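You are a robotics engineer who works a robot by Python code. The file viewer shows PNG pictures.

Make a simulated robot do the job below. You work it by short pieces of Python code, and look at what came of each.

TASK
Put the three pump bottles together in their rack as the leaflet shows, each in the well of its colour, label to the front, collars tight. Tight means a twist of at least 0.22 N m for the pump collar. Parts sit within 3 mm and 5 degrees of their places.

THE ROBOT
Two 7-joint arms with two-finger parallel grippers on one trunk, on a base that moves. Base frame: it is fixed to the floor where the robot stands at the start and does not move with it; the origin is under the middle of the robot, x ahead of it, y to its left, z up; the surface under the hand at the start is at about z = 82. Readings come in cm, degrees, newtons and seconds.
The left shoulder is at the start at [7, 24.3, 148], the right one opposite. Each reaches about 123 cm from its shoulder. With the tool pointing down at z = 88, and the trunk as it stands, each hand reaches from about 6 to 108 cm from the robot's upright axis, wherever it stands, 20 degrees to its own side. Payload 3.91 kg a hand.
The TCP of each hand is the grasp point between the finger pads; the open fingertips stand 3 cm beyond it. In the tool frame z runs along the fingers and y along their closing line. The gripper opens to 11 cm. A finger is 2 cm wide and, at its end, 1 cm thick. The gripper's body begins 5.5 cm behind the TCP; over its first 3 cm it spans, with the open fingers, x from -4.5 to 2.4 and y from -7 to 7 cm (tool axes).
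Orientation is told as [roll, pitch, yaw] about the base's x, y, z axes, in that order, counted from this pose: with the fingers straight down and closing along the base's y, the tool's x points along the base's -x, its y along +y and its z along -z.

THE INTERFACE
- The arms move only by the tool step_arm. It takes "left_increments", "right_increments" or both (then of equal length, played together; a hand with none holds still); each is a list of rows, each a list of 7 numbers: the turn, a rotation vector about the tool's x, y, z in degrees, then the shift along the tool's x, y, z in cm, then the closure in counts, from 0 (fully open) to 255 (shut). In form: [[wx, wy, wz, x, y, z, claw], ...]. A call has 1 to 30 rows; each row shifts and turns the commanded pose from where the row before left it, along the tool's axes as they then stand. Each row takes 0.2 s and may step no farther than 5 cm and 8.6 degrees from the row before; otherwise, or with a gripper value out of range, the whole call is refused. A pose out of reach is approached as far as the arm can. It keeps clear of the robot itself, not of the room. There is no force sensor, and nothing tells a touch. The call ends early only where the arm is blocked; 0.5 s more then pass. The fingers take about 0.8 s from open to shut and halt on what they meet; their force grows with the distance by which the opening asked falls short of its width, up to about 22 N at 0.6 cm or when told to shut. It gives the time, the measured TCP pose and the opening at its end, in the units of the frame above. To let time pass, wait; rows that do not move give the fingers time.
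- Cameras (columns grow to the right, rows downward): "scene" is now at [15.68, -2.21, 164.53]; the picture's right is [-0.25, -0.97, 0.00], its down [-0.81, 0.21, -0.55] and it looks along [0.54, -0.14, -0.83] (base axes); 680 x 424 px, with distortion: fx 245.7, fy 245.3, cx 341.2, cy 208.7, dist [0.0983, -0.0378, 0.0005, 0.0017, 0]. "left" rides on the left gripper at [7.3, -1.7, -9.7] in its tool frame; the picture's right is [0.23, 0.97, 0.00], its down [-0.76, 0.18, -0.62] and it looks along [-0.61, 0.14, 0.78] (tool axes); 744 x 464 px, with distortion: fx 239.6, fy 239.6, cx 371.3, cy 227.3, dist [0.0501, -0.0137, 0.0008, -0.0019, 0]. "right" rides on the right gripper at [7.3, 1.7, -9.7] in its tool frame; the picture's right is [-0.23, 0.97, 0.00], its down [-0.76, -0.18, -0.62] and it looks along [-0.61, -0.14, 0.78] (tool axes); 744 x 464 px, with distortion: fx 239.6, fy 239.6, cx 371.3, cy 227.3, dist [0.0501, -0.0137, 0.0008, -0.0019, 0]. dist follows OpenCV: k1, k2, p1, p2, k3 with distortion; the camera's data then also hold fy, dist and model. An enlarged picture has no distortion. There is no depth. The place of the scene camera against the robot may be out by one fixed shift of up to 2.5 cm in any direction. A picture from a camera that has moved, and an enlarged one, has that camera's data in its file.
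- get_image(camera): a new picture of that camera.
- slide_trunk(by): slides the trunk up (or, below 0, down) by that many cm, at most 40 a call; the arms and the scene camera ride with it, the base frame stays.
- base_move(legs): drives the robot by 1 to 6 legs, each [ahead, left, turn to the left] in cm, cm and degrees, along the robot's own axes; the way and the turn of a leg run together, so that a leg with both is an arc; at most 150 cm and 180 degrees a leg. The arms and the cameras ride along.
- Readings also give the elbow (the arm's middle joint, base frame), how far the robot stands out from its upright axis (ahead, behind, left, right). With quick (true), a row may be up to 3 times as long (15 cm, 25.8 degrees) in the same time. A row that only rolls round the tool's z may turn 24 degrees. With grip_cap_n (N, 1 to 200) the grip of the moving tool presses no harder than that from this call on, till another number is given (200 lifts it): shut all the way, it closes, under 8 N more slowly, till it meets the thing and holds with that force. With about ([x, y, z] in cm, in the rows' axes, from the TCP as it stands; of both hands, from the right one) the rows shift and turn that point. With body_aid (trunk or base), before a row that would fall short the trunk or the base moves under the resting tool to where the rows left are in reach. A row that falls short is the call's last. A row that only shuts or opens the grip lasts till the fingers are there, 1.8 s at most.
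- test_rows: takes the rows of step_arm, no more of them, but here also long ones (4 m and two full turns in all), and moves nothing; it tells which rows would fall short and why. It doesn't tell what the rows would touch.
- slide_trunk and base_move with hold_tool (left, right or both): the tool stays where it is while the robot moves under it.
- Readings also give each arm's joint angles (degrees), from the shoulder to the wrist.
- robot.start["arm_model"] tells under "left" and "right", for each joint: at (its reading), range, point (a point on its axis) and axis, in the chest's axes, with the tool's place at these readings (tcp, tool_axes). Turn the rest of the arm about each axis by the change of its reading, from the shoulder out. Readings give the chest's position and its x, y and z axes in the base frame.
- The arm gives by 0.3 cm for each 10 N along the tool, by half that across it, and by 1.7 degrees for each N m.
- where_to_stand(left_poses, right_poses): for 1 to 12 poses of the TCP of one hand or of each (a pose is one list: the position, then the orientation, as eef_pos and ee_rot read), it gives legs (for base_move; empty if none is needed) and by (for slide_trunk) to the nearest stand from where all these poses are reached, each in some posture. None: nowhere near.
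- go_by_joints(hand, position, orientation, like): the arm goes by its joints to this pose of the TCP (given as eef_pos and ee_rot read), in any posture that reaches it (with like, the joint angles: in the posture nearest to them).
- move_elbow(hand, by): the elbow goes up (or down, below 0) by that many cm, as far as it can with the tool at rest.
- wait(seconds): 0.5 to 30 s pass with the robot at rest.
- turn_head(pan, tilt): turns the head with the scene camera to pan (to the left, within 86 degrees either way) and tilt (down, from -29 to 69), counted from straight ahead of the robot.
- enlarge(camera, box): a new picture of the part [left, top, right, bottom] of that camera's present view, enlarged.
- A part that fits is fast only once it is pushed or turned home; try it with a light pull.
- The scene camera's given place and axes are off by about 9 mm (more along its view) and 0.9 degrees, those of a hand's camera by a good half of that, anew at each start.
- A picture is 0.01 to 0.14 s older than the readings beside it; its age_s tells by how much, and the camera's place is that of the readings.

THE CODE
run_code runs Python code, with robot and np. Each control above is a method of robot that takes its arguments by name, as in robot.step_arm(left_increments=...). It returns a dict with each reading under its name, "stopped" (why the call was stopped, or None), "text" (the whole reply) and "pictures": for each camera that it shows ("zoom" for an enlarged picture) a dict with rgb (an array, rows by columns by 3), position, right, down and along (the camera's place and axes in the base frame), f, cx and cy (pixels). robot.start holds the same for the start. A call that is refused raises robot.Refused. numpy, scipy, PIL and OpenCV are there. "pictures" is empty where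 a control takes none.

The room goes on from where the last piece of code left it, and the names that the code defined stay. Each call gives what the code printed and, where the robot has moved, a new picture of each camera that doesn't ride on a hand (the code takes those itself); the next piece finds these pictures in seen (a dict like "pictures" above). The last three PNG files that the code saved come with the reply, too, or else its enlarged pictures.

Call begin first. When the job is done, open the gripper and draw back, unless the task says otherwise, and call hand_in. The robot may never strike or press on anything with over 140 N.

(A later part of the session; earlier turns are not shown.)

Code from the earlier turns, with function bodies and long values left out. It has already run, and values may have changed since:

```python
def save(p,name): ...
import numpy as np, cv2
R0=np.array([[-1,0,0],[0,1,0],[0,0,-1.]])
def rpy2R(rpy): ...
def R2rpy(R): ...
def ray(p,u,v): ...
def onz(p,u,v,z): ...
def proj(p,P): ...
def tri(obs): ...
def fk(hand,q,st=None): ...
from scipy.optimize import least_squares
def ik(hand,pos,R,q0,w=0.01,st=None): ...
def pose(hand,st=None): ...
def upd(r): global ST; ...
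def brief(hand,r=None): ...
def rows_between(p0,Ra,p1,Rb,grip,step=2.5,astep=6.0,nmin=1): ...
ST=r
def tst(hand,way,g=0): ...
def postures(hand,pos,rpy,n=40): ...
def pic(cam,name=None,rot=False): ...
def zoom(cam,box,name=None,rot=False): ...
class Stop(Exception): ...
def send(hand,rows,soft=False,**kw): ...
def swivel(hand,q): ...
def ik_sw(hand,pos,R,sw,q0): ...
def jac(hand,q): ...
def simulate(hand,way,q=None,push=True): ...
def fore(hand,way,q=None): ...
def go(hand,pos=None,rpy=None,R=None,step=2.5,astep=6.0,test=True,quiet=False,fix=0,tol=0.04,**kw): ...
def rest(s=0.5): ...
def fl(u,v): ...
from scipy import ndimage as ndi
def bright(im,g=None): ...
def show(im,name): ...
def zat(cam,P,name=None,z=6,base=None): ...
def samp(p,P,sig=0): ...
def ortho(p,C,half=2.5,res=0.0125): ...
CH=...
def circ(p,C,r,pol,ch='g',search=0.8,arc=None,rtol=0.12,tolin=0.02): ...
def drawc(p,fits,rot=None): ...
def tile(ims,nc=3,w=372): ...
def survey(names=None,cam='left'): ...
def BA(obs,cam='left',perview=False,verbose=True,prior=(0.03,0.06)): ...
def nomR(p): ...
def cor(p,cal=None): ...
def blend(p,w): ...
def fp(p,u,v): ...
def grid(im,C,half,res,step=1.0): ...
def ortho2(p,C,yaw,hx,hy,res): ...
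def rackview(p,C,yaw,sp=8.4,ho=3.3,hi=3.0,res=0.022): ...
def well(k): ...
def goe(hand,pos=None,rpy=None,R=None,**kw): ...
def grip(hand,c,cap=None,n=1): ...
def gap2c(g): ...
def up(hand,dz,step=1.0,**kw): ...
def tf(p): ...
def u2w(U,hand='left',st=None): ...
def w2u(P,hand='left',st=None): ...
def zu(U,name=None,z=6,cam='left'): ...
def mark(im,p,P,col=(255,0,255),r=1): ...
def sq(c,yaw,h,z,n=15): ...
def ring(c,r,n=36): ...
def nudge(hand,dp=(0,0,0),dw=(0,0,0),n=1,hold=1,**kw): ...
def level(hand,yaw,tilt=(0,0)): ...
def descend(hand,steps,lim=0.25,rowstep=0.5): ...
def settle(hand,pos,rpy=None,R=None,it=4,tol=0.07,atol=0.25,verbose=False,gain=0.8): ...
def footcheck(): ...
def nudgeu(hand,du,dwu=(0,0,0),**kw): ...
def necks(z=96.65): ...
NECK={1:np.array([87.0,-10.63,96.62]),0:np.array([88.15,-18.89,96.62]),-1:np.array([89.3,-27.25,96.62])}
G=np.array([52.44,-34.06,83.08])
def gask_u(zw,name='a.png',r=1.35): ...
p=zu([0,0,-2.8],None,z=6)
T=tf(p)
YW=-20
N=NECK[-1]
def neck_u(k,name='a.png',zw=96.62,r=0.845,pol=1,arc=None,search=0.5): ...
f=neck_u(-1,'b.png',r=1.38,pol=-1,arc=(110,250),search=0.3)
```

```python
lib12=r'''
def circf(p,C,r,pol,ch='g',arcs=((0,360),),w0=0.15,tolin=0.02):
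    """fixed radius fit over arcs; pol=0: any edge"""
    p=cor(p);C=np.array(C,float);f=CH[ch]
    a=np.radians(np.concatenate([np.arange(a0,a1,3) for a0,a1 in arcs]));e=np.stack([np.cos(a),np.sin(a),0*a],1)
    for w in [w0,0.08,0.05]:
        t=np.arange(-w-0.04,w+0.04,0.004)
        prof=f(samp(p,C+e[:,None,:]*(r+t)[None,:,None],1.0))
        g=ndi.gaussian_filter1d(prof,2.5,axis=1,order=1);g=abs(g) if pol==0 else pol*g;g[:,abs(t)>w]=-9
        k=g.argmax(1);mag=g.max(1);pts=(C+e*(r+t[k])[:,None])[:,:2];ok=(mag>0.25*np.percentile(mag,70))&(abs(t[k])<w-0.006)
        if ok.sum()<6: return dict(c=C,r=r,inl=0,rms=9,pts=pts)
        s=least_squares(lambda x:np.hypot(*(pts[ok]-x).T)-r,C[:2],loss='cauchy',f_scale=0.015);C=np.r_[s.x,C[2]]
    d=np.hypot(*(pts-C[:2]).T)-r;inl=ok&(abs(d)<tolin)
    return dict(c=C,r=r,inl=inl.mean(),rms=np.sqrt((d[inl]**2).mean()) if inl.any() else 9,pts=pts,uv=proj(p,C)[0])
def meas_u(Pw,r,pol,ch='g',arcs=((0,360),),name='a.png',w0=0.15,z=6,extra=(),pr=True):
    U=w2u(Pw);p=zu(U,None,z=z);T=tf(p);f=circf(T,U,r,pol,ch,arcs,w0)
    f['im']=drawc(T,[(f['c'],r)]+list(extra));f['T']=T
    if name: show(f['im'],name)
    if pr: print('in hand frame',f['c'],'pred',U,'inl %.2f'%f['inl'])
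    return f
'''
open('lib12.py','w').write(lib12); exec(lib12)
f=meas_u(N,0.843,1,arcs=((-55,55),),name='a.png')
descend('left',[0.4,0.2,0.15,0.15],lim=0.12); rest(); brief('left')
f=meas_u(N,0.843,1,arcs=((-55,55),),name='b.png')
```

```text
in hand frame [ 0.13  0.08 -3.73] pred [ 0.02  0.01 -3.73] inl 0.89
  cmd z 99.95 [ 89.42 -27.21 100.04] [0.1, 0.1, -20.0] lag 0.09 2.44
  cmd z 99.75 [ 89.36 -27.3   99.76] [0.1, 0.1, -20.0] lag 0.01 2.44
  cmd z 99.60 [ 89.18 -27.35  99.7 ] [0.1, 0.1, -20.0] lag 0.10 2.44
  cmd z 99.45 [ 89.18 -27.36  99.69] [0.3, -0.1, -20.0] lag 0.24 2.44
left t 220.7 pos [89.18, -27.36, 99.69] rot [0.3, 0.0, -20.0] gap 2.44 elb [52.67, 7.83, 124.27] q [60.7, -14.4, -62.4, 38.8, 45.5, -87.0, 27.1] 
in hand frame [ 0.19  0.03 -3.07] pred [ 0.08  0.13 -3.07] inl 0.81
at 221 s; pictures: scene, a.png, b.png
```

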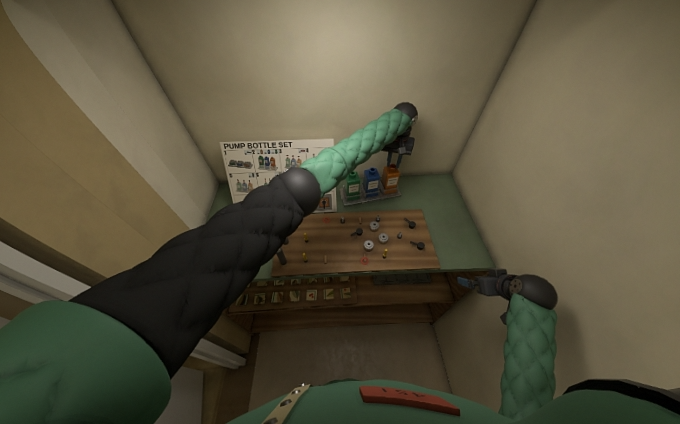

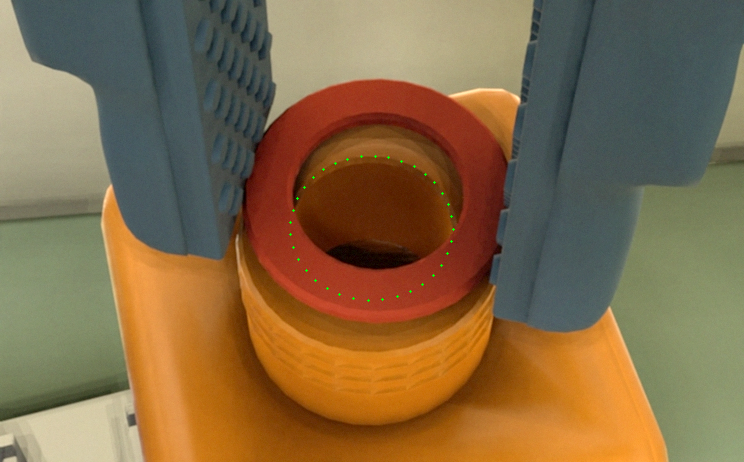

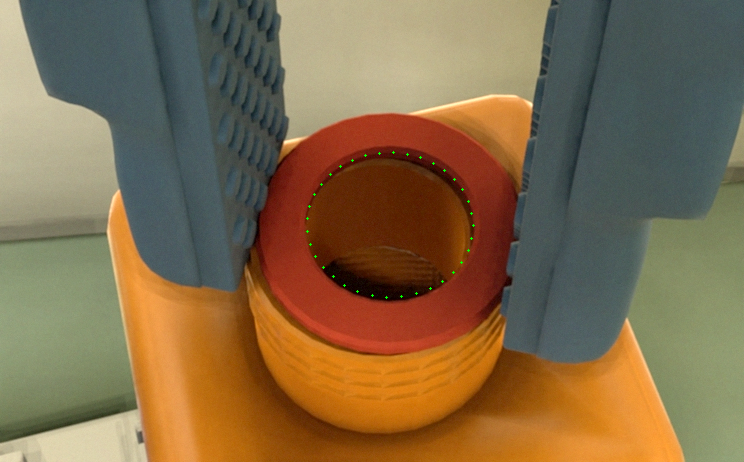

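```python
nudge('left',[0,0,0.2]); grip('left',gap2c(3.6)); up('left',1,step=0.5); up('left',3,step=1); rest()
def gcheck(k,name='a.png',zt=96.86):
    N=NECK[k];p=zat('left',np.r_[N[:2],zt],None,z=6);f=circ(p,np.r_[N[:2],zt],1.35,-1,'red',search=0.5,rtol=0.03)
    f2=circf(p,np.r_[N[:2],96.66],0.843,0,'g',arcs=((0,360),),w0=0.1)
    print('gasket',k,f['c'],'off',f['c'][:2]-N[:2],'r %.3f inl %.2f'%(f['r'],f['inl'])); show(bright(p['rgb'][::-1,::-1]),name); return f
gcheck(-1)
goe('left',[87,-27,105],[0,0,50]); rest(); gcheck(-1,'b.png')
```

```text
left t 222.6 pos [89.29, -27.3, 100.56] rot [0.3, 0.2, -19.9] gap 3.55 elb [52.89, 7.91, 124.69] q [60.9, -14.1, -62.1, 39.9, 45.6, -88.0, 27.5] 
left t 223.6 pos [89.28, -27.24, 103.67] rot [0.2, 0.1, -19.9] gap 3.55 elb [53.43, 9.01, 125.0] q [61.6, -13.1, -61.2, 43.5, 45.7, -91.0, 28.8] 
gasket -1 [ 89.36 -27.33  96.86] off [ 0.06 -0.08] r 1.342 inl 1.00
left t 227.0 pos [86.99, -27.14, 105.0] rot [0.0, 0.3, 50.1] gap 3.55 elb [51.56, 9.32, 120.96] q [56.4, -12.8, -52.8, 51.3, 36.6, -97.1, 98.8] 
gasket -1 [ 89.3  -27.36  96.86] off [-0.   -0.11] r 1.345 inl 0.78
at 227 s; pictures: scene, a.png, b.png
```

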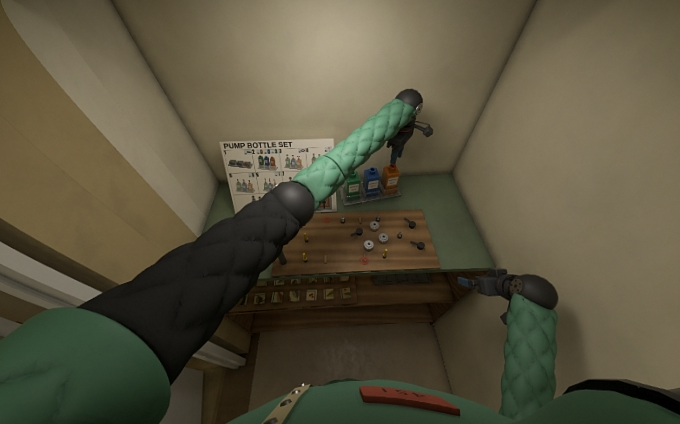

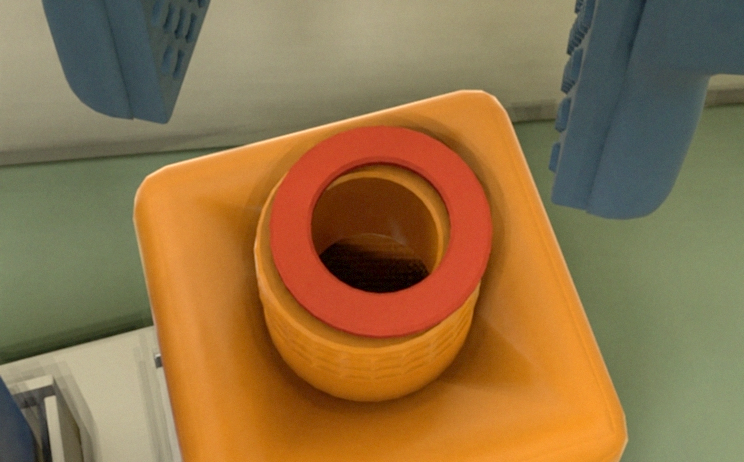

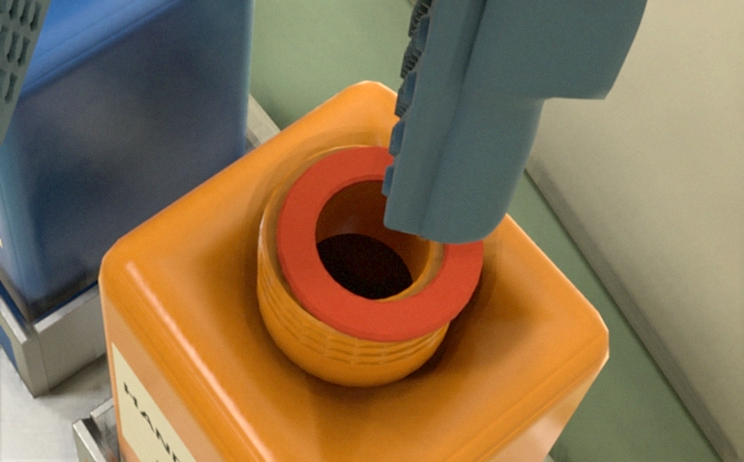

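```python
def topview(k,yaw=7.8,zt=96.86,h=103.5,name='a.png'):
    N=NECK[k]; R=rpy2R([0,0,yaw]); off=R@R0@np.array([4.5,-1.0,0])
    goe('left',[N[0]+off[0],N[1]+off[1],h],[0,0,yaw],quiet=True); rest()
    p=zat('left',np.r_[N[:2],zt],None,z=6); return p
grip('left',gap2c(6))
goe('left',[87,-25,104],[0,0,-30]); goe('left',[88.3,-30.5,104],[0,0,-82]); rest()
p=zat('left',np.r_[NECK[-1][:2],96.8],None,z=6)
C=np.r_[NECK[-1][:2],96.86]; a=grid(ortho(p,C,2,0.00625),C,2,0.00625,0.5); C=np.r_[NECK[-1][:2],96.66]; b=grid(ortho(p,C,2,0.00625),C,2,0.00625,0.5)
show(np.hstack([a,b]),'a.png'); f=circ(p,np.r_[NECK[-1][:2],96.86],1.35,-1,'red',search=0.5,rtol=0.03); print(f['c'],f['r'],f['inl'])
```

```text
left t 231.2 pos [86.94, -24.98, 104.02] rot [0.2, -0.1, -30.3] gap 5.97 elb [53.51, 13.68, 122.8] q [59.9, -7.7, -63.6, 54.1, 47.9, -93.5, 22.9] 
left t 233.6 pos [88.39, -30.45, 104.03] rot [-0.2, -0.1, -81.9] gap 5.97 elb [54.37, 7.01, 127.95] q [65.1, -14.9, -69.0, 40.4, 54.1, -87.7, -30.6] 
[ 89.28 -27.3   96.86] 1.3413630795089548 1.0
at 234 s; pictures: scene, a.png
```

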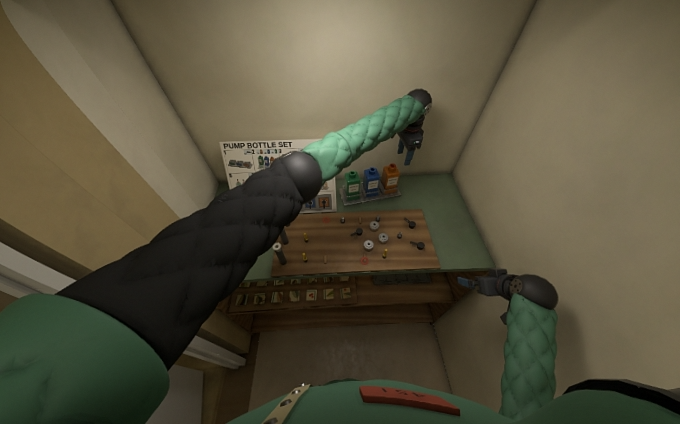

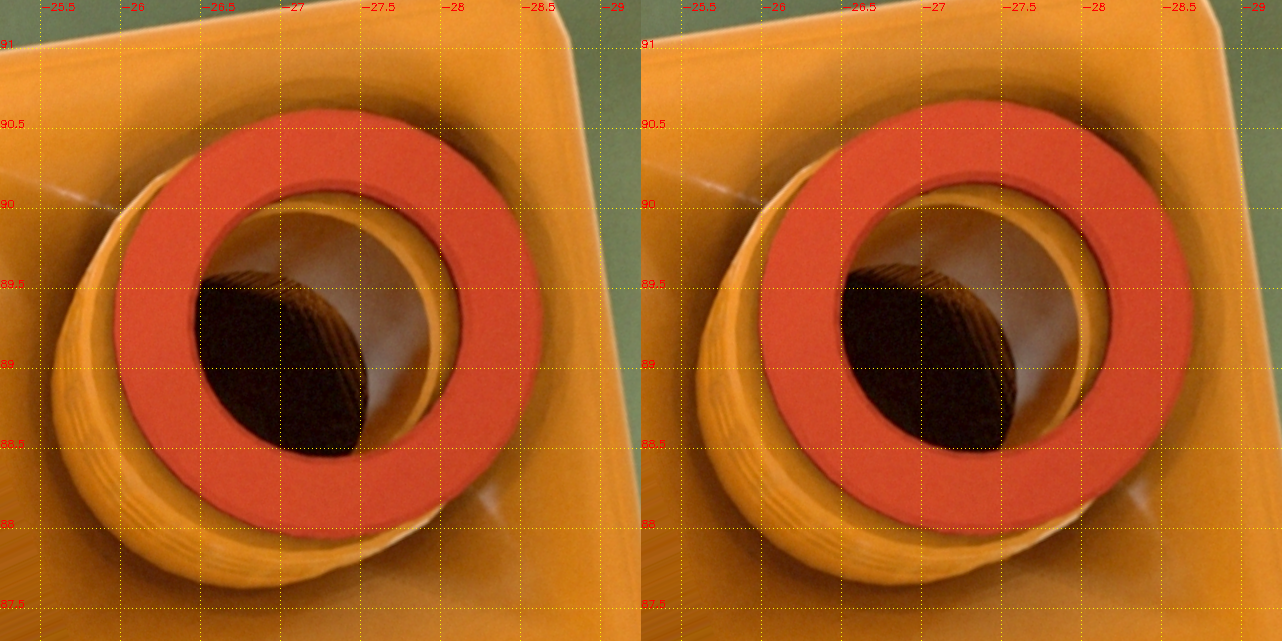

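```python
NECK[-1]=np.array([89.21,-27.18,96.66]); N=NECK[-1]
goe('left',[88.5,-27.5,104],[0,0,-20]); goe('left',[N[0],N[1],102],[0,0,34]); grip('left',gap2c(4.0))
goe('left',[N[0],N[1],99.1],[0,0,34],step=1); print(settle('left',[N[0],N[1],99.1],[0,0,34],it=2))
z=zu([0,0,-2.4],'a.png')
print(grip('left',255,cap=3)); rest(); brief('left'); z=zu([0,0,-2.4],'b.png')
grip('left',gap2c(4.0)); rest(); z=zu([0,0,-2.4],'c.png')
```

```text
left t 236.6 pos [88.35, -27.59, 103.93] rot [-0.2, -0.1, -20.1] gap 5.97 elb [53.64, 9.87, 124.78] q [62.2, -11.7, -64.1, 46.2, 48.9, -90.8, 30.8] 
left t 239.1 pos [89.25, -27.01, 102.06] rot [-0.2, 0.2, 34.1] gap 5.97 elb [52.48, 8.12, 123.23] q [59.2, -14.2, -56.1, 42.4, 40.2, -91.2, 80.5] 
left t 242.6 pos [89.4, -27.07, 99.14] rot [0.1, -0.5, 34.1] gap 3.98 elb [52.23, 6.89, 123.3] q [58.9, -15.2, -57.7, 38.8, 40.1, -87.9, 79.8] 
(array([ 0.11, -0.01,  0.03]), array([-0.03, -0.14, -0.1 ]))
2.56
left t 247.5 pos [89.19, -27.19, 99.1] rot [0.1, 0.1, 34.1] gap 2.57 elb [51.96, 7.39, 123.22] q [58.6, -15.0, -57.4, 39.3, 40.3, -88.3, 79.9]
at 249 s; pictures: scene, a.png, b.png, c.png
```

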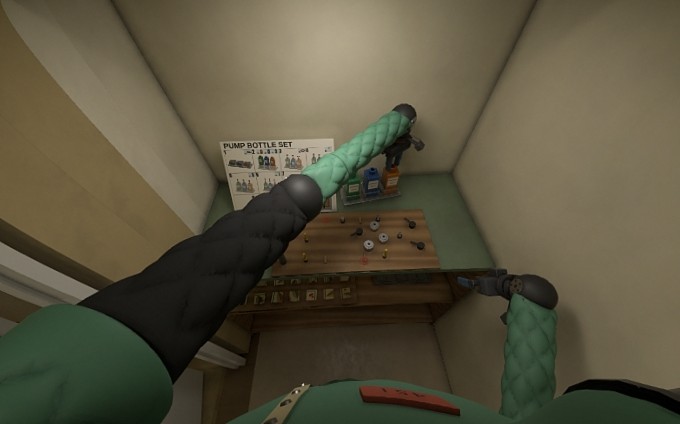

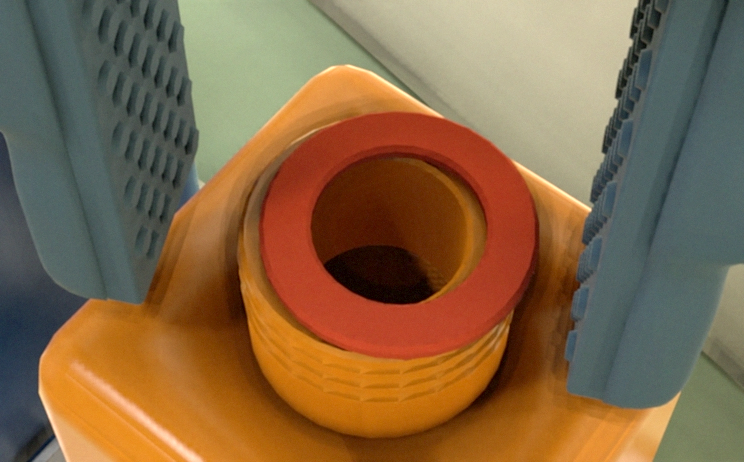

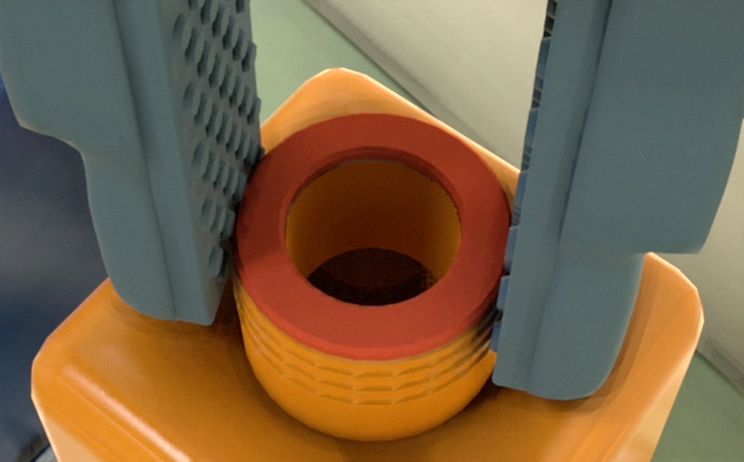

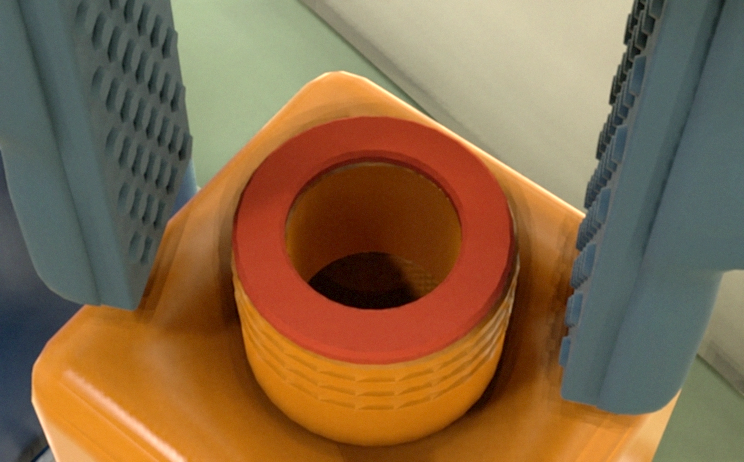

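```python
lib13=r'''
OBST=[np.array([57.3,17.6,94.7]),np.array([65.5,17.4,94.7]),np.array([73.3,17.3,94.7])]
def segd(P,a,b):
    t=np.clip((P-a)@(b-a)/((b-a)@(b-a)),0,1);return np.linalg.norm(P-a-t*(b-a))
def armclear(hand,Q):
    m=99
    for q in Q:
        P=fk(hand,q)[2]+np.array([0.8,0,-0.8]);d=(P[4]-P[5]);d/=np.linalg.norm(d)
        for o in OBST: m=min(m,segd(o,P[5],P[5]+d*50)-5.5-1.4)
    return m
_go0=go
def go(hand,pos=None,rpy=None,R=None,**kw):
    p0,Ra=pose(hand);p1=p0 if pos is None else np.array(pos,float)
    Rb=R if R is not None else (Ra if rpy is None else rpy2R(rpy))
    if OBST and kw.get('test',True):
        Q,E=simulate(hand,[(p1,Rb)]);c=armclear(hand,Q)
        if c<4: print('  forearm clearance %.1f'%c)
        if c<1.0: raise Stop('forearm clearance %.1f'%c)
    return _go0(hand,p1,R=Rb,**kw)
'''
open('lib13.py','w').write(lib13); exec(lib13)
up('left',4,step=1)
goe('left',[78,-20,103],[0,0,0]); goe('left',[73,-6,98],[0,0,0]); goe('left',[74.5,1.4,92],[0,0,0]); rest()
p=zat('left',[74.49,1.38,83.08],None); f=circ(p,[74.49,1.38,83.08],1.35,-1,'red',rtol=0.04); print(f['c'],f['r'],f['inl'])
show(drawc(p,[(f['c'],f['r'])]),'b.png'); B=pic('left'); show(bright(B['rgb'][::-1,::-1]),'a.png')
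```

```text
left t 250.1 pos [89.01, -27.05, 103.35] rot [0.1, 0.1, 34.1] gap 3.99 elb [52.45, 7.91, 123.48] q [59.4, -13.9, -56.2, 43.9, 40.4, -92.4, 81.3] 
left t 251.8 pos [78.06, -20.13, 102.68] rot [-0.2, -0.1, -0.1] gap 3.99 elb [50.62, 22.21, 116.22] q [52.3, 1.5, -63.7, 75.5, 46.3, -99.5, 60.8] 
left t 253.8 pos [72.99, -5.92, 98.09] rot [-0.2, -0.1, 0.0] gap 3.99 elb [45.52, 36.3, 111.74] q [45.0, 16.2, -62.6, 91.4, 46.5, -99.2, 60.5] 
left t 255.7 pos [74.67, 1.33, 91.84] rot [0.4, 0.0, -0.1] gap 3.99 elb [43.05, 40.7, 111.21] q [42.7, 21.3, -62.9, 88.6, 46.0, -93.2, 55.1] 
[74.5   1.34 83.08] 1.346525455413923 1.0
at 256 s; pictures: scene, b.png, a.png
```

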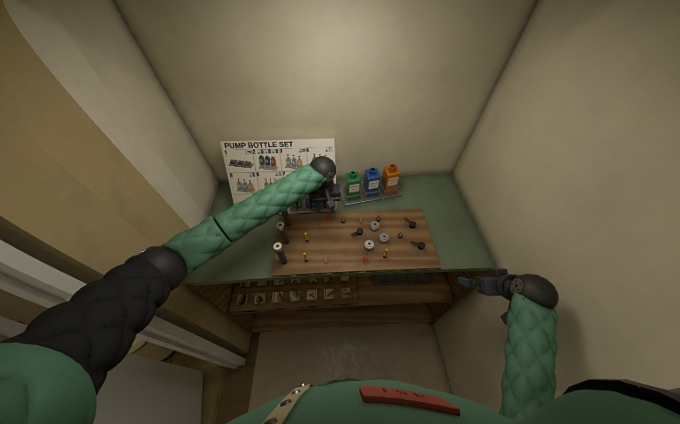

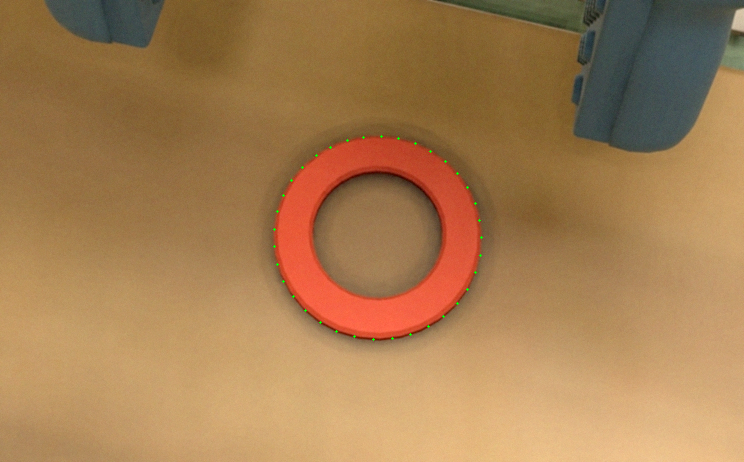

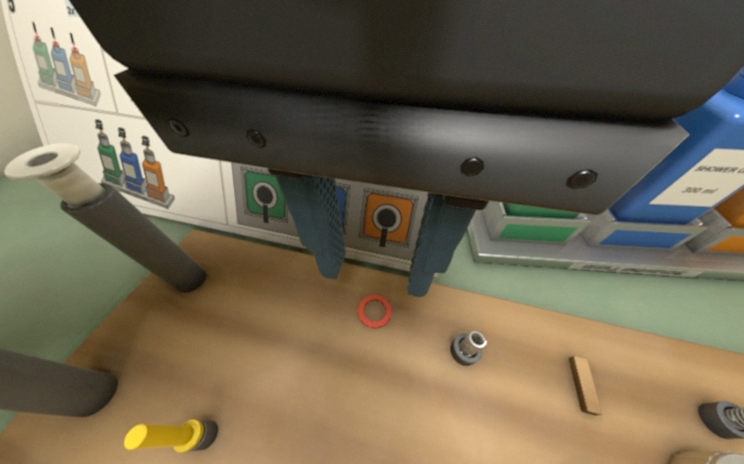

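```python
G=f['c']; grip('left',gap2c(3.6))
goe('left',[G[0],G[1],87.0],[0,0,0],step=1.2); print(settle('left',[G[0],G[1],86.8],[0,0,0],it=1))
f=gask_u(83.08)
nudgeu('left',[f['c'][0]*0.8,f['c'][1]*0.8,0])
z=pose('left')[0][2]
descend('left',[z-86.1,0.2,0.15,0.15,0.15],lim=0.2); rest(); brief('left'); f=gask_u(83.08,'a.png')
```

```text
left t 258.8 pos [74.5, 1.43, 87.05] rot [0.0, -0.2, 0.0] gap 3.53 elb [41.97, 40.04, 109.98] q [40.7, 20.5, -63.6, 84.8, 44.2, -89.0, 53.4] 
(array([-0.08, -0.04, -0.12]), array([0. , 0.2, 0. ]))
gasket in hand frame [ 0.05  0.   -3.84] r 1.359 inl 1.00
  cmd z 86.10 [74.45  1.32 86.08] [0.0, -0.2, 0.0] lag -0.02 3.53
  cmd z 85.90 [74.46  1.3  86.03] [0.0, -0.2, 0.0] lag 0.13 3.53
  cmd z 85.75 [74.45  1.3  86.03] [0.0, -0.3, 0.0] lag 0.28 3.53
left t 263.5 pos [74.45, 1.3, 86.03] rot [0.0, -0.2, 0.0] gap 3.53 elb [41.87, 39.64, 109.63] q [40.4, 20.0, -63.7, 83.5, 43.7, -88.1, 53.0] 
gasket in hand frame [-0.04  0.1  -2.95] r 1.360 inl 1.00
at 264 s; pictures: scene, a.png
```

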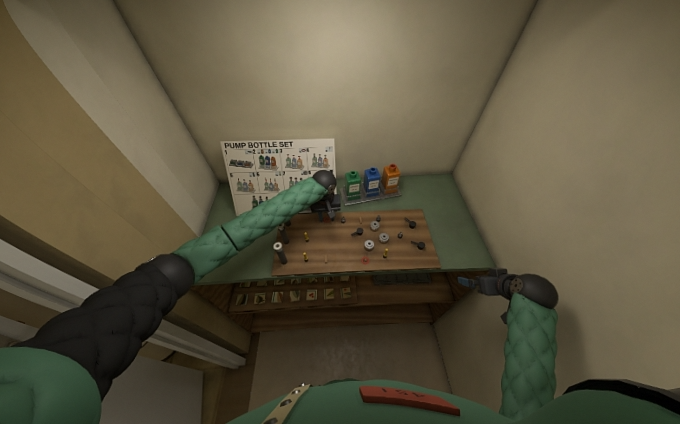

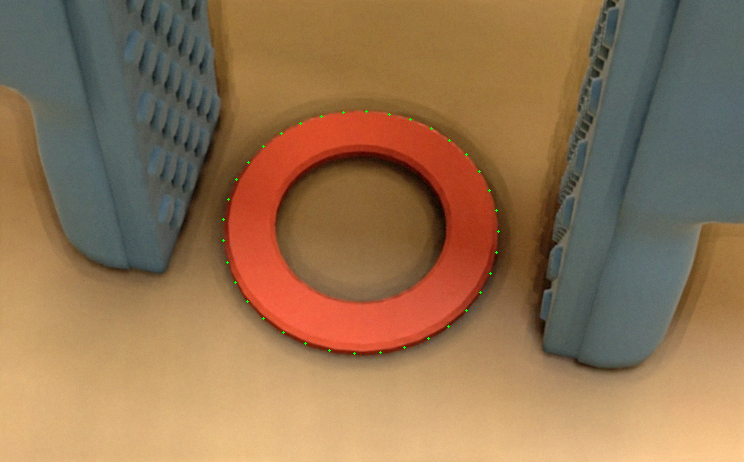

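```python
nudge('left',[0,0,0.24]); print(grip('left',255,cap=6)); rest(); up('left',2,step=0.5); rest()
def held_gasket(name='a.png'):
    p=zu([0,0,-2.8],None,z=6); T=tf(p); f=circ(T,[0,0,-2.8],1.35,-1,'red',search=0.6,rtol=0.04); print('held',f['c'],f['r'],f['inl'],ST['left_finger_gap']); show(drawc(T,[(f['c'],f['r'])]),name); return f
HG=held_gasket()
goe('left',[74,-4,96],[0,0,0]); goe('left',[78,-12,104],[0,0,0]); rest(); LA=pic('left')
N=NECK[1]; goe('left',[N[0],N[1],103.5],[0,0,-10]); rest(); LB=pic('left')
show(np.hstack([bright(LA['rgb'][::-1,::-1]),bright(LB['rgb'][::-1,::-1])]),'c.png')
f=neck_u(1,'b.png',zw=96.66)
```

```text
2.46
left t 266.8 pos [74.62, 1.23, 87.89] rot [0.0, 0.1, 0.1] gap 2.46 elb [42.05, 40.0, 109.84] q [40.9, 20.3, -63.1, 85.1, 44.4, -90.0, 53.4] 
held [ 0.06 -0.02 -2.8 ] 1.3589141369611142 0.7777777777777778 2.46
left t 269.1 pos [73.88, -3.98, 95.95] rot [0.1, 0.1, 0.1] gap 2.46 elb [45.16, 36.98, 111.36] q [44.2, 17.3, -62.5, 89.7, 46.1, -97.4, 58.4] 
left t 271.2 pos [77.97, -12.15, 103.95] rot [-0.5, -0.3, -0.1] gap 2.46 elb [49.92, 29.73, 115.46] q [51.0, 8.9, -61.5, 83.4, 48.1, -101.5, 59.7] 
left t 273.1 pos [87.13, -10.6, 103.52] rot [0.4, 0.5, -10.2] gap 2.46 elb [53.27, 26.96, 119.83] q [57.0, 6.2, -62.6, 68.4, 50.8, -96.7, 41.5] 
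neck in hand frame [-0.03  0.07 -6.9 ] pred [-0.11 -0.02 -6.9 ] r 0.846 inl 0.83
at 274 s; pictures: scene, a.png, c.png, b.png
```

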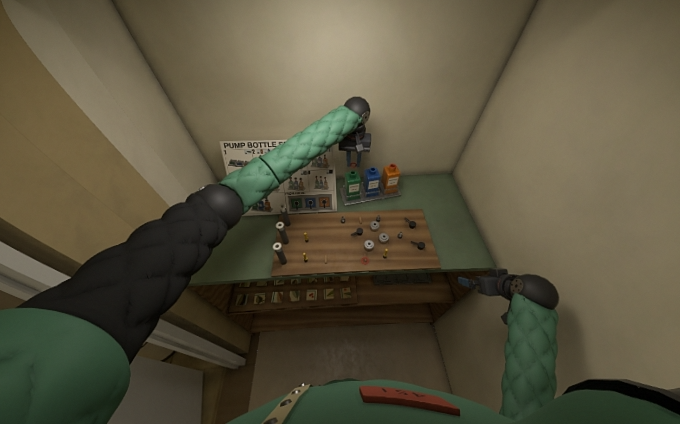

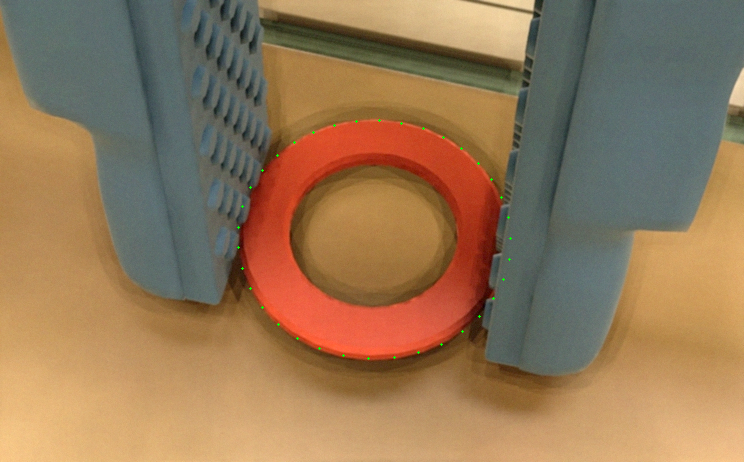

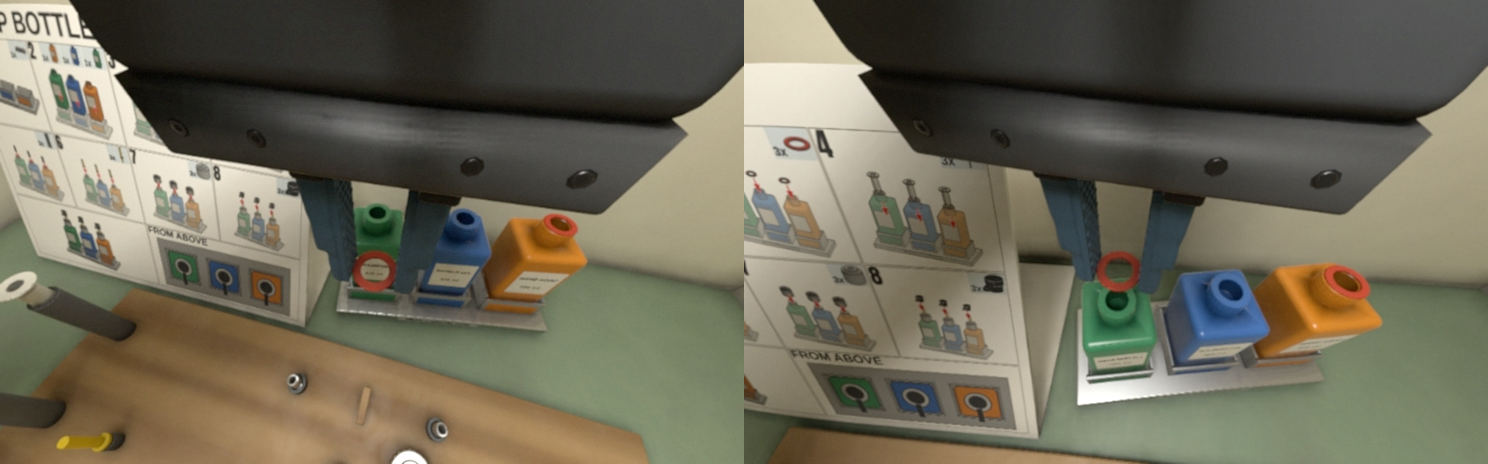

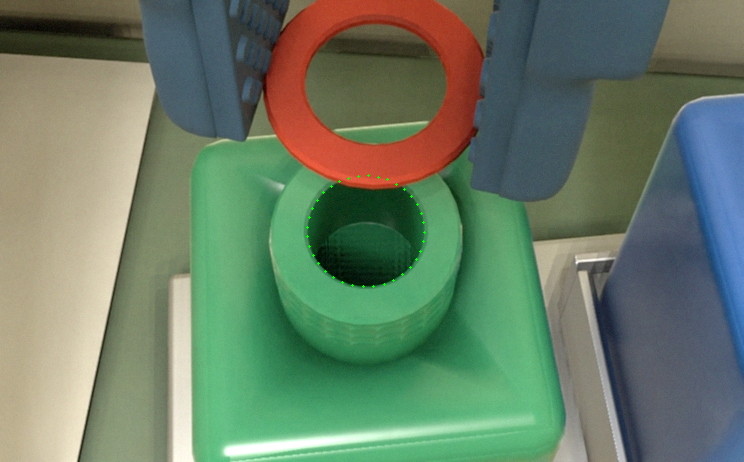

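```python
P1=tri([fp(LA,305,327),fp(LB,295,438)]);P2=tri([fp(LA,219,172),fp(LB,131,279)]);P3=tri([fp(LA,165,237),fp(LB,67,358)]);print(P1,P2,P3)
k_=(P2[0][0]-P1[0][0])/(P2[0][2]-P1[0][2]); print(k_)
for uv in [(261,170),(276,270)]:
    o,d=ray(*fp(LB,*uv)); t=(P1[0][0]+k_*(o[2]-P1[0][2])-o[0])/(d[0]-k_*d[2]); print('edge',o+t*d)
o,d=ray(*fp(LB,100,64)); t=(P1[0][0]+k_*(o[2]-P1[0][2])-o[0])/(d[0]-k_*d[2]); print('top',o+t*d)
NECK[1]=np.r_[(u2w(f['c'])[:2]+NECK[1][:2])/2,96.66]; N=NECK[1]; print(N)
goe('left',[N[0]-0.05,N[1]+0.02,100.3],[0,0,-10],step=0.8); rest()
f=meas_u(N,0.843,1,arcs=((-55,55),),name='a.png')
```

```text
(array([78.9 , -3.35, 82.1 ]), array([0.05, 0.05])) (array([87.27,  5.67, 98.17]), array([0.06, 0.06])) (array([83.88, 15.92, 89.11]), array([0.33, 0.33]))
0.5207715901831576
edge [ 90.74  -4.33 104.83]
edge [87.76 -4.16 99.11]
top [ 92.84   2.28 108.87]
[ 87.05 -10.59  96.66]
left t 275.6 pos [87.02, -10.37, 100.2] rot [-0.1, 0.1, -10.2] gap 2.46 elb [52.7, 26.58, 118.66] q [55.4, 6.1, -62.9, 67.0, 49.5, -93.9, 40.7] 
in hand frame [-0.02 -0.06 -3.53] pred [ 0.08 -0.22 -3.53] inl 0.97
at 276 s; pictures: scene, a.png
```

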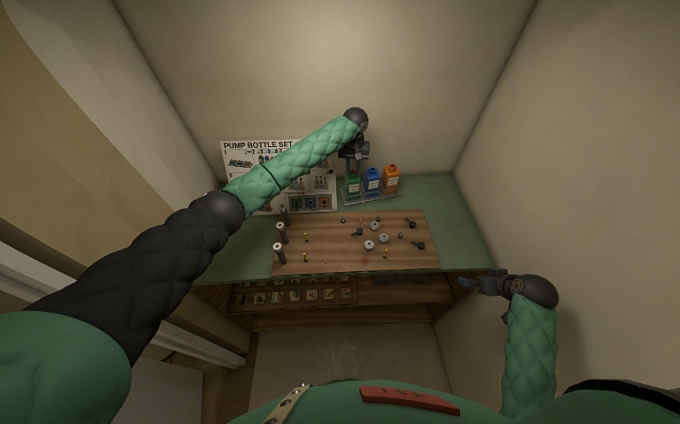

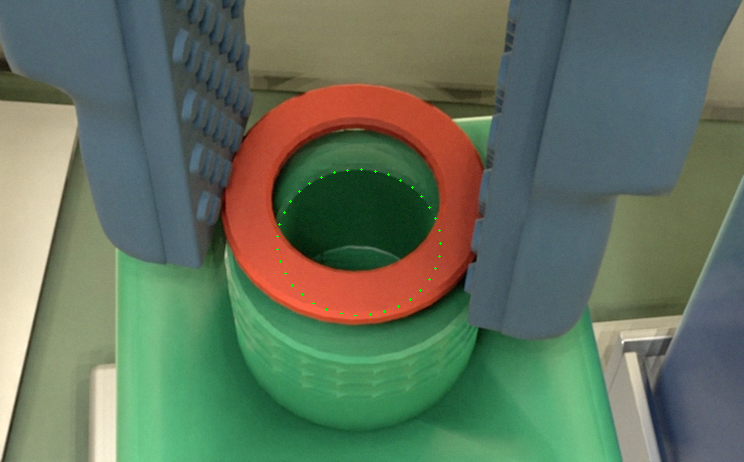

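```python
nudgeu('left',[-0.05,-0.03,-0.42],hold=2); rest(); brief('left'); zu([0,0,-2.8],'a.png')
grip('left',gap2c(3.8)); rest(); brief('left'); zu([0,0,-2.8],'b.png')
```

```text
left t 277.4 pos [86.82, -10.42, 99.74] rot [-0.1, 0.1, -10.2] gap 2.46 elb [52.49, 26.87, 118.44] q [55.1, 6.1, -63.0, 67.0, 49.3, -93.6, 40.7] 
left t 278.5 pos [86.83, -10.42, 99.76] rot [0.0, -0.5, -10.2] gap 3.77 elb [51.98, 26.76, 118.17] q [55.1, 6.2, -63.1, 67.3, 49.0, -93.4, 40.8]
at 279 s; pictures: scene, a.png, b.png
```

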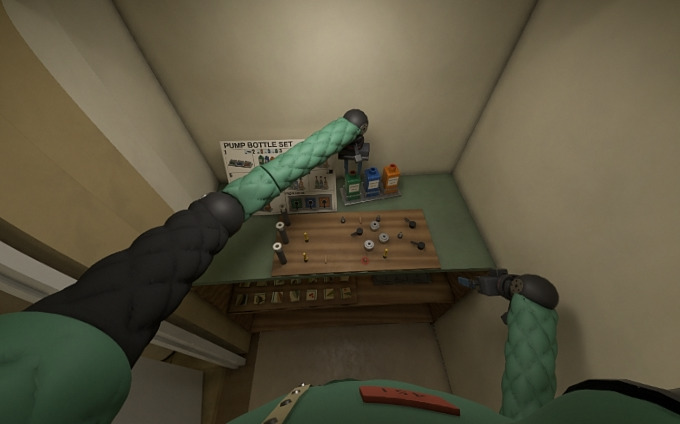

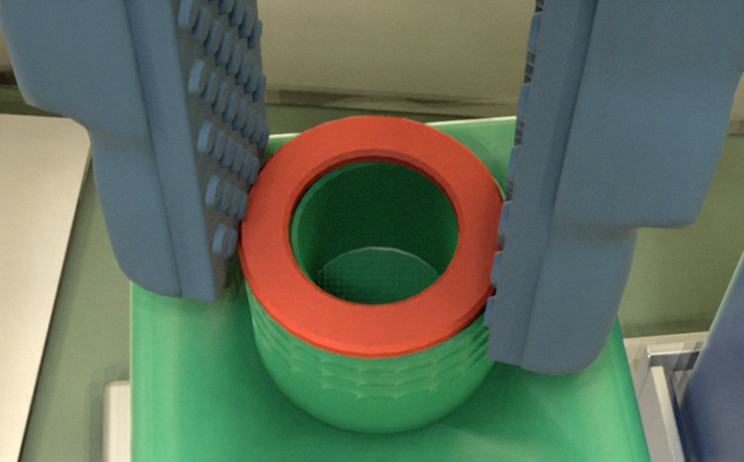

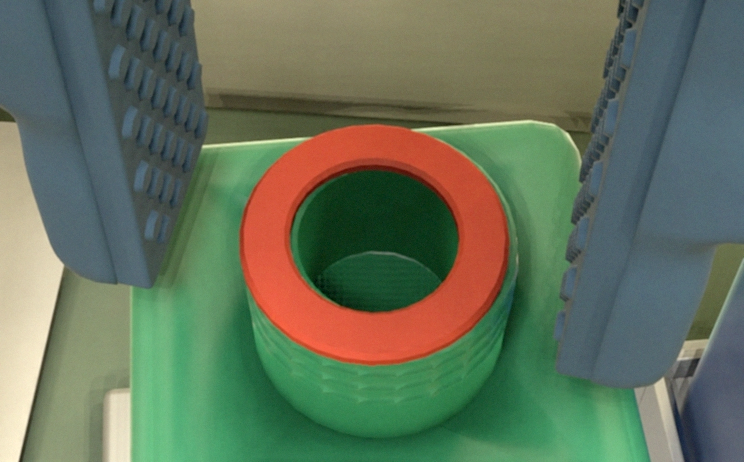

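```python
nudgeu('left',[0,-0.05,-0.65],n=2); print(grip('left',255,cap=3)); grip('left',gap2c(3.8)); rest(); zu([0,0,-2.3],'c.png')
up('left',4.5,step=1)
goe('left',[72,-14,102],[0,0,0]); goe('left',[57,-12,93],[0,0,0]); rest()
GA=zat('left',[54.7,-11.6,83.5],'a.png',z=5)
goe('left',[54.7,-15,92],[0,0,-80]); rest()
GB=zat('left',[54.7,-11.6,83.5],'b.png',z=5)
```

```text
2.63
left t 283.5 pos [86.81, -10.44, 103.7] rot [-0.2, -0.3, -10.3] gap 3.81 elb [52.79, 27.71, 119.77] q [56.7, 6.8, -62.5, 69.6, 50.7, -96.1, 41.9] 
left t 285.4 pos [72.04, -14.07, 102.01] rot [0.1, 0.3, 0.4] gap 3.81 elb [47.97, 29.71, 112.47] q [47.3, 8.9, -63.2, 89.1, 46.1, -103.1, 64.9] 
left t 287.6 pos [57.15, -12.06, 92.9] rot [0.2, -0.5, -0.5] gap 3.81 elb [39.94, 34.6, 106.2] q [36.6, 14.9, -69.7, 102.4, 39.1, -100.2, 72.5] 
left t 291.3 pos [54.69, -14.94, 92.08] rot [-0.2, 0.1, -79.8] gap 3.81 elb [47.8, 34.67, 113.56] q [49.6, 15.1, -87.1, 102.0, 50.2, -90.0, 6.0]
at 292 s; pictures: scene, c.png, a.png, b.png
```

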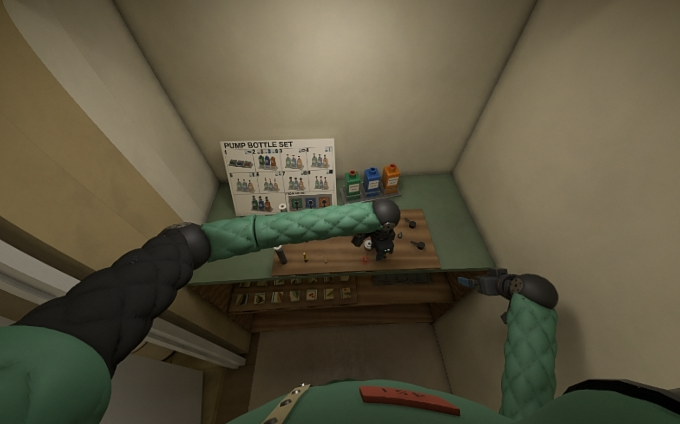

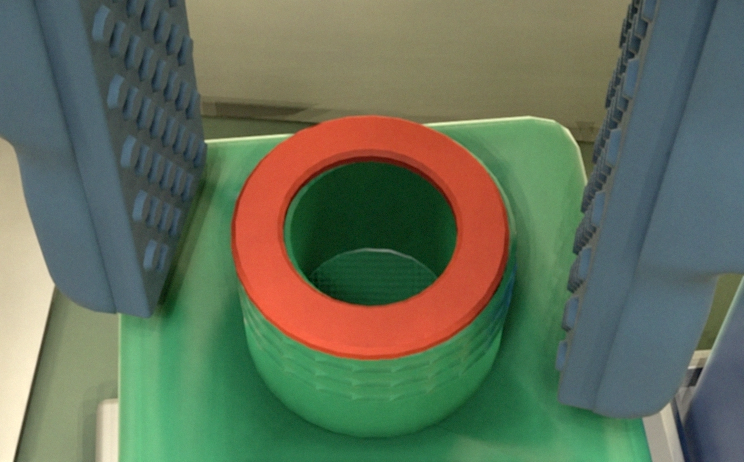

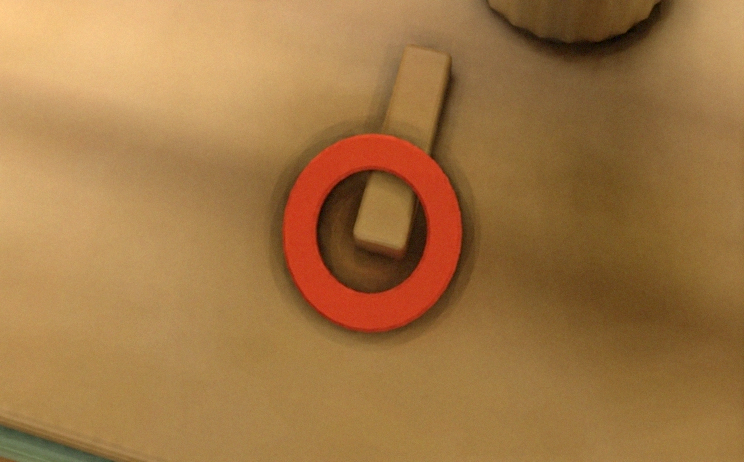

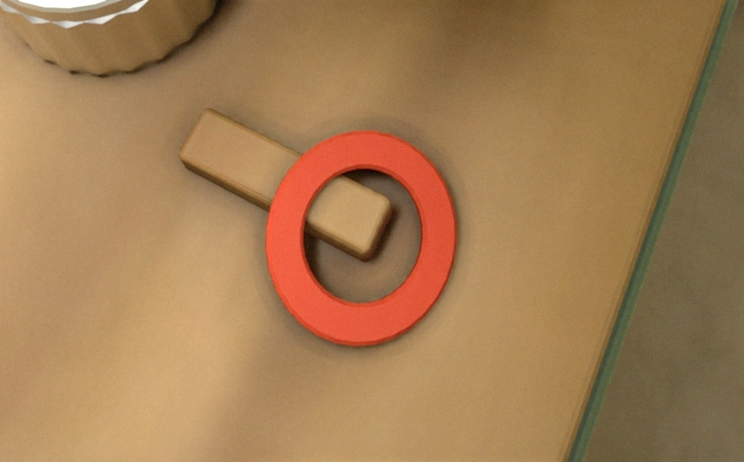

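```python
def red_contours(p):
    im=cv2.GaussianBlur(p['rgb'].astype(np.float32),(0,0),1); m=(im[...,0]/(im[...,1]+3)>2.3).astype(np.uint8)
    cs,h=cv2.findContours(m,cv2.RETR_CCOMP,cv2.CHAIN_APPROX_NONE); cs=sorted(cs,key=lambda c:-cv2.contourArea(c))[:2]
    return [c[::4,0,:].astype(float) for c in cs]
def rays(p,uv):
    p=cor(p); d=np.outer((uv[:,0]-p['cx'])/p['f'],p['right'])+np.outer((uv[:,1]-p['cy'])/p['f'],p['down'])+p['along']; return np.array(p['position']),d
data=[(rays(p,c),r) for p in(GA,GB) for c,r in zip(red_contours(p),(0,1))]
print([len(d[0][1]) for d in data])
def res(x):
    c=x[:3];n=np.array([x[3],x[4],1]);n/=np.linalg.norm(n);out=[]
    for i,((o,d),k) in enumerate(data):
        o=o+(np.r_[x[7:9],0] if i>=2 else 0)
        P=o+d*(((c-o)@n)/(d@n))[:,None];out.append(np.linalg.norm(P-c,axis=1)-x[5+k])
    return np.r_[np.concatenate(out),x[7:9]*1.0]
s=least_squares(res,[54.6,-11.7,83.5,-0.3,0,1.35,0.85,0,0],loss='cauchy',f_scale=0.02); print(np.round(s.x,3).tolist(),np.std(s.fun))
n=np.array([s.x[3],s.x[4],1]);n/=np.linalg.norm(n);print('tilt',np.degrees(np.arccos(n[2])),'dir',np.degrees(np.arctan2(-n[1],-n[0])))
G1=s.x[:3].copy();GN=n
```

```text
[134, 83, 143, 91]
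[54.803, -11.579, 83.327, -0.34, 0.078, 1.35, 0.844, -0.021, -0.002] 0.008516931641897466
tilt 19.227727205014734 dir -12.962803400228335
at 292 s; pictures: none, as the robot has not moved
```

```python
RG=[0,-19.2,-13]; Gc=np.array([54.80,-11.58,83.40])
goe('left',Gc+GN*8,RG); grip('left',gap2c(3.6))
goe('left',Gc+GN*3.8,RG,step=1.2); print(settle('left',Gc+GN*3.7,RG,it=2))
def ring_u(zguess,name='a.png'):
    p=zu([0,0,zguess],None,z=6);T=tf(p);cs=red_contours(p);D=[rays(T,c) for c in cs]
    f=circ(T,[0,0,zguess],1.35,-1,'red',search=0.6,rtol=0.05)
    o=np.array(T['position']);c=o+(f['c']-o)*1.35/f['r']
    show(drawc(T,[(f['c'],f['r'])]),name);print('ring',c,'r %.3f inl %.2f'%(f['r'],f['inl']));return c
c=ring_u(-3.65)
```

```text
left t 294.7 pos [52.17, -10.9, 90.96] rot [0.0, -19.0, -13.4] gap 3.81 elb [35.45, 39.26, 104.38] q [32.2, 20.0, -76.4, 112.1, 18.8, -91.1, 65.8] 
left t 297.2 pos [53.64, -11.56, 86.91] rot [-0.4, -19.0, -12.8] gap 3.61 elb [34.84, 38.82, 103.91] q [31.6, 19.4, -77.0, 107.2, 17.7, -86.6, 65.4] 
(array([ 0.  ,  0.08, -0.06]), array([ 0.02,  0.1 , -0.  ]))
ring [ 0.02 -0.03 -3.61] r 1.354 inl 1.00
at 300 s; pictures: scene, a.png
```

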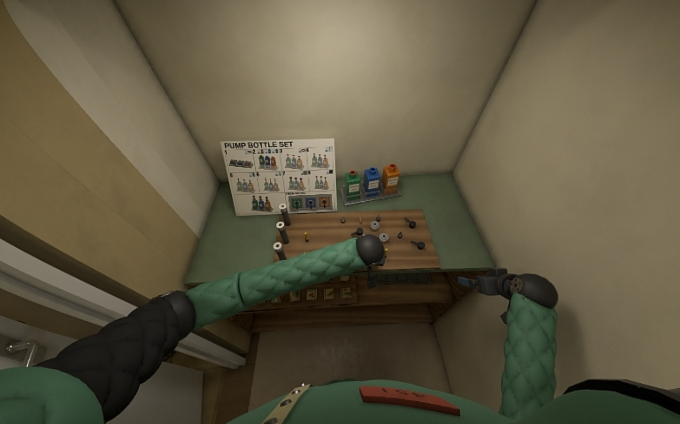

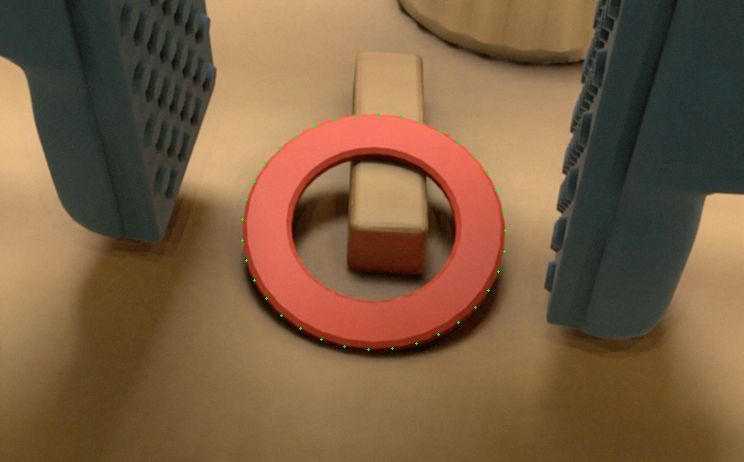

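```python
nudgeu('left',[0,0,-0.55],n=2,hold=2); rest(); c=ring_u(-3.05)
nudgeu('left',[0,0,c[2]+2.75],hold=2); rest(); c=ring_u(-2.8); brief('left')
if c[2]<-2.86:
    nudgeu('left',[0,0,c[2]+2.75],hold=2); rest(); c=ring_u(-2.8); brief('left')
print(grip('left',255,cap=6)); rest(); c=ring_u(-2.8,'b.png')
nudgeu('left',[0,0,2],n=4); rest(); c=ring_u(-2.8,'c.png')
```

```text
ring [ 0.07 -0.02 -3.09] r 1.346 inl 1.00
ring [ 0.03  0.03 -2.8 ] r 1.350 inl 1.00
left t 302.5 pos [53.99, -11.47, 86.13] rot [0.0, -19.3, -13.0] gap 3.58 elb [34.87, 38.39, 103.63] q [31.4, 19.1, -77.1, 106.1, 17.3, -85.9, 65.1] 
2.48
ring [ 0.05 -0.   -2.81] r 1.349 inl 0.80
ring [-0.02 -0.02 -2.71] r 1.360 inl 0.77
at 306 s; pictures: scene, a.png, b.png, c.png
```

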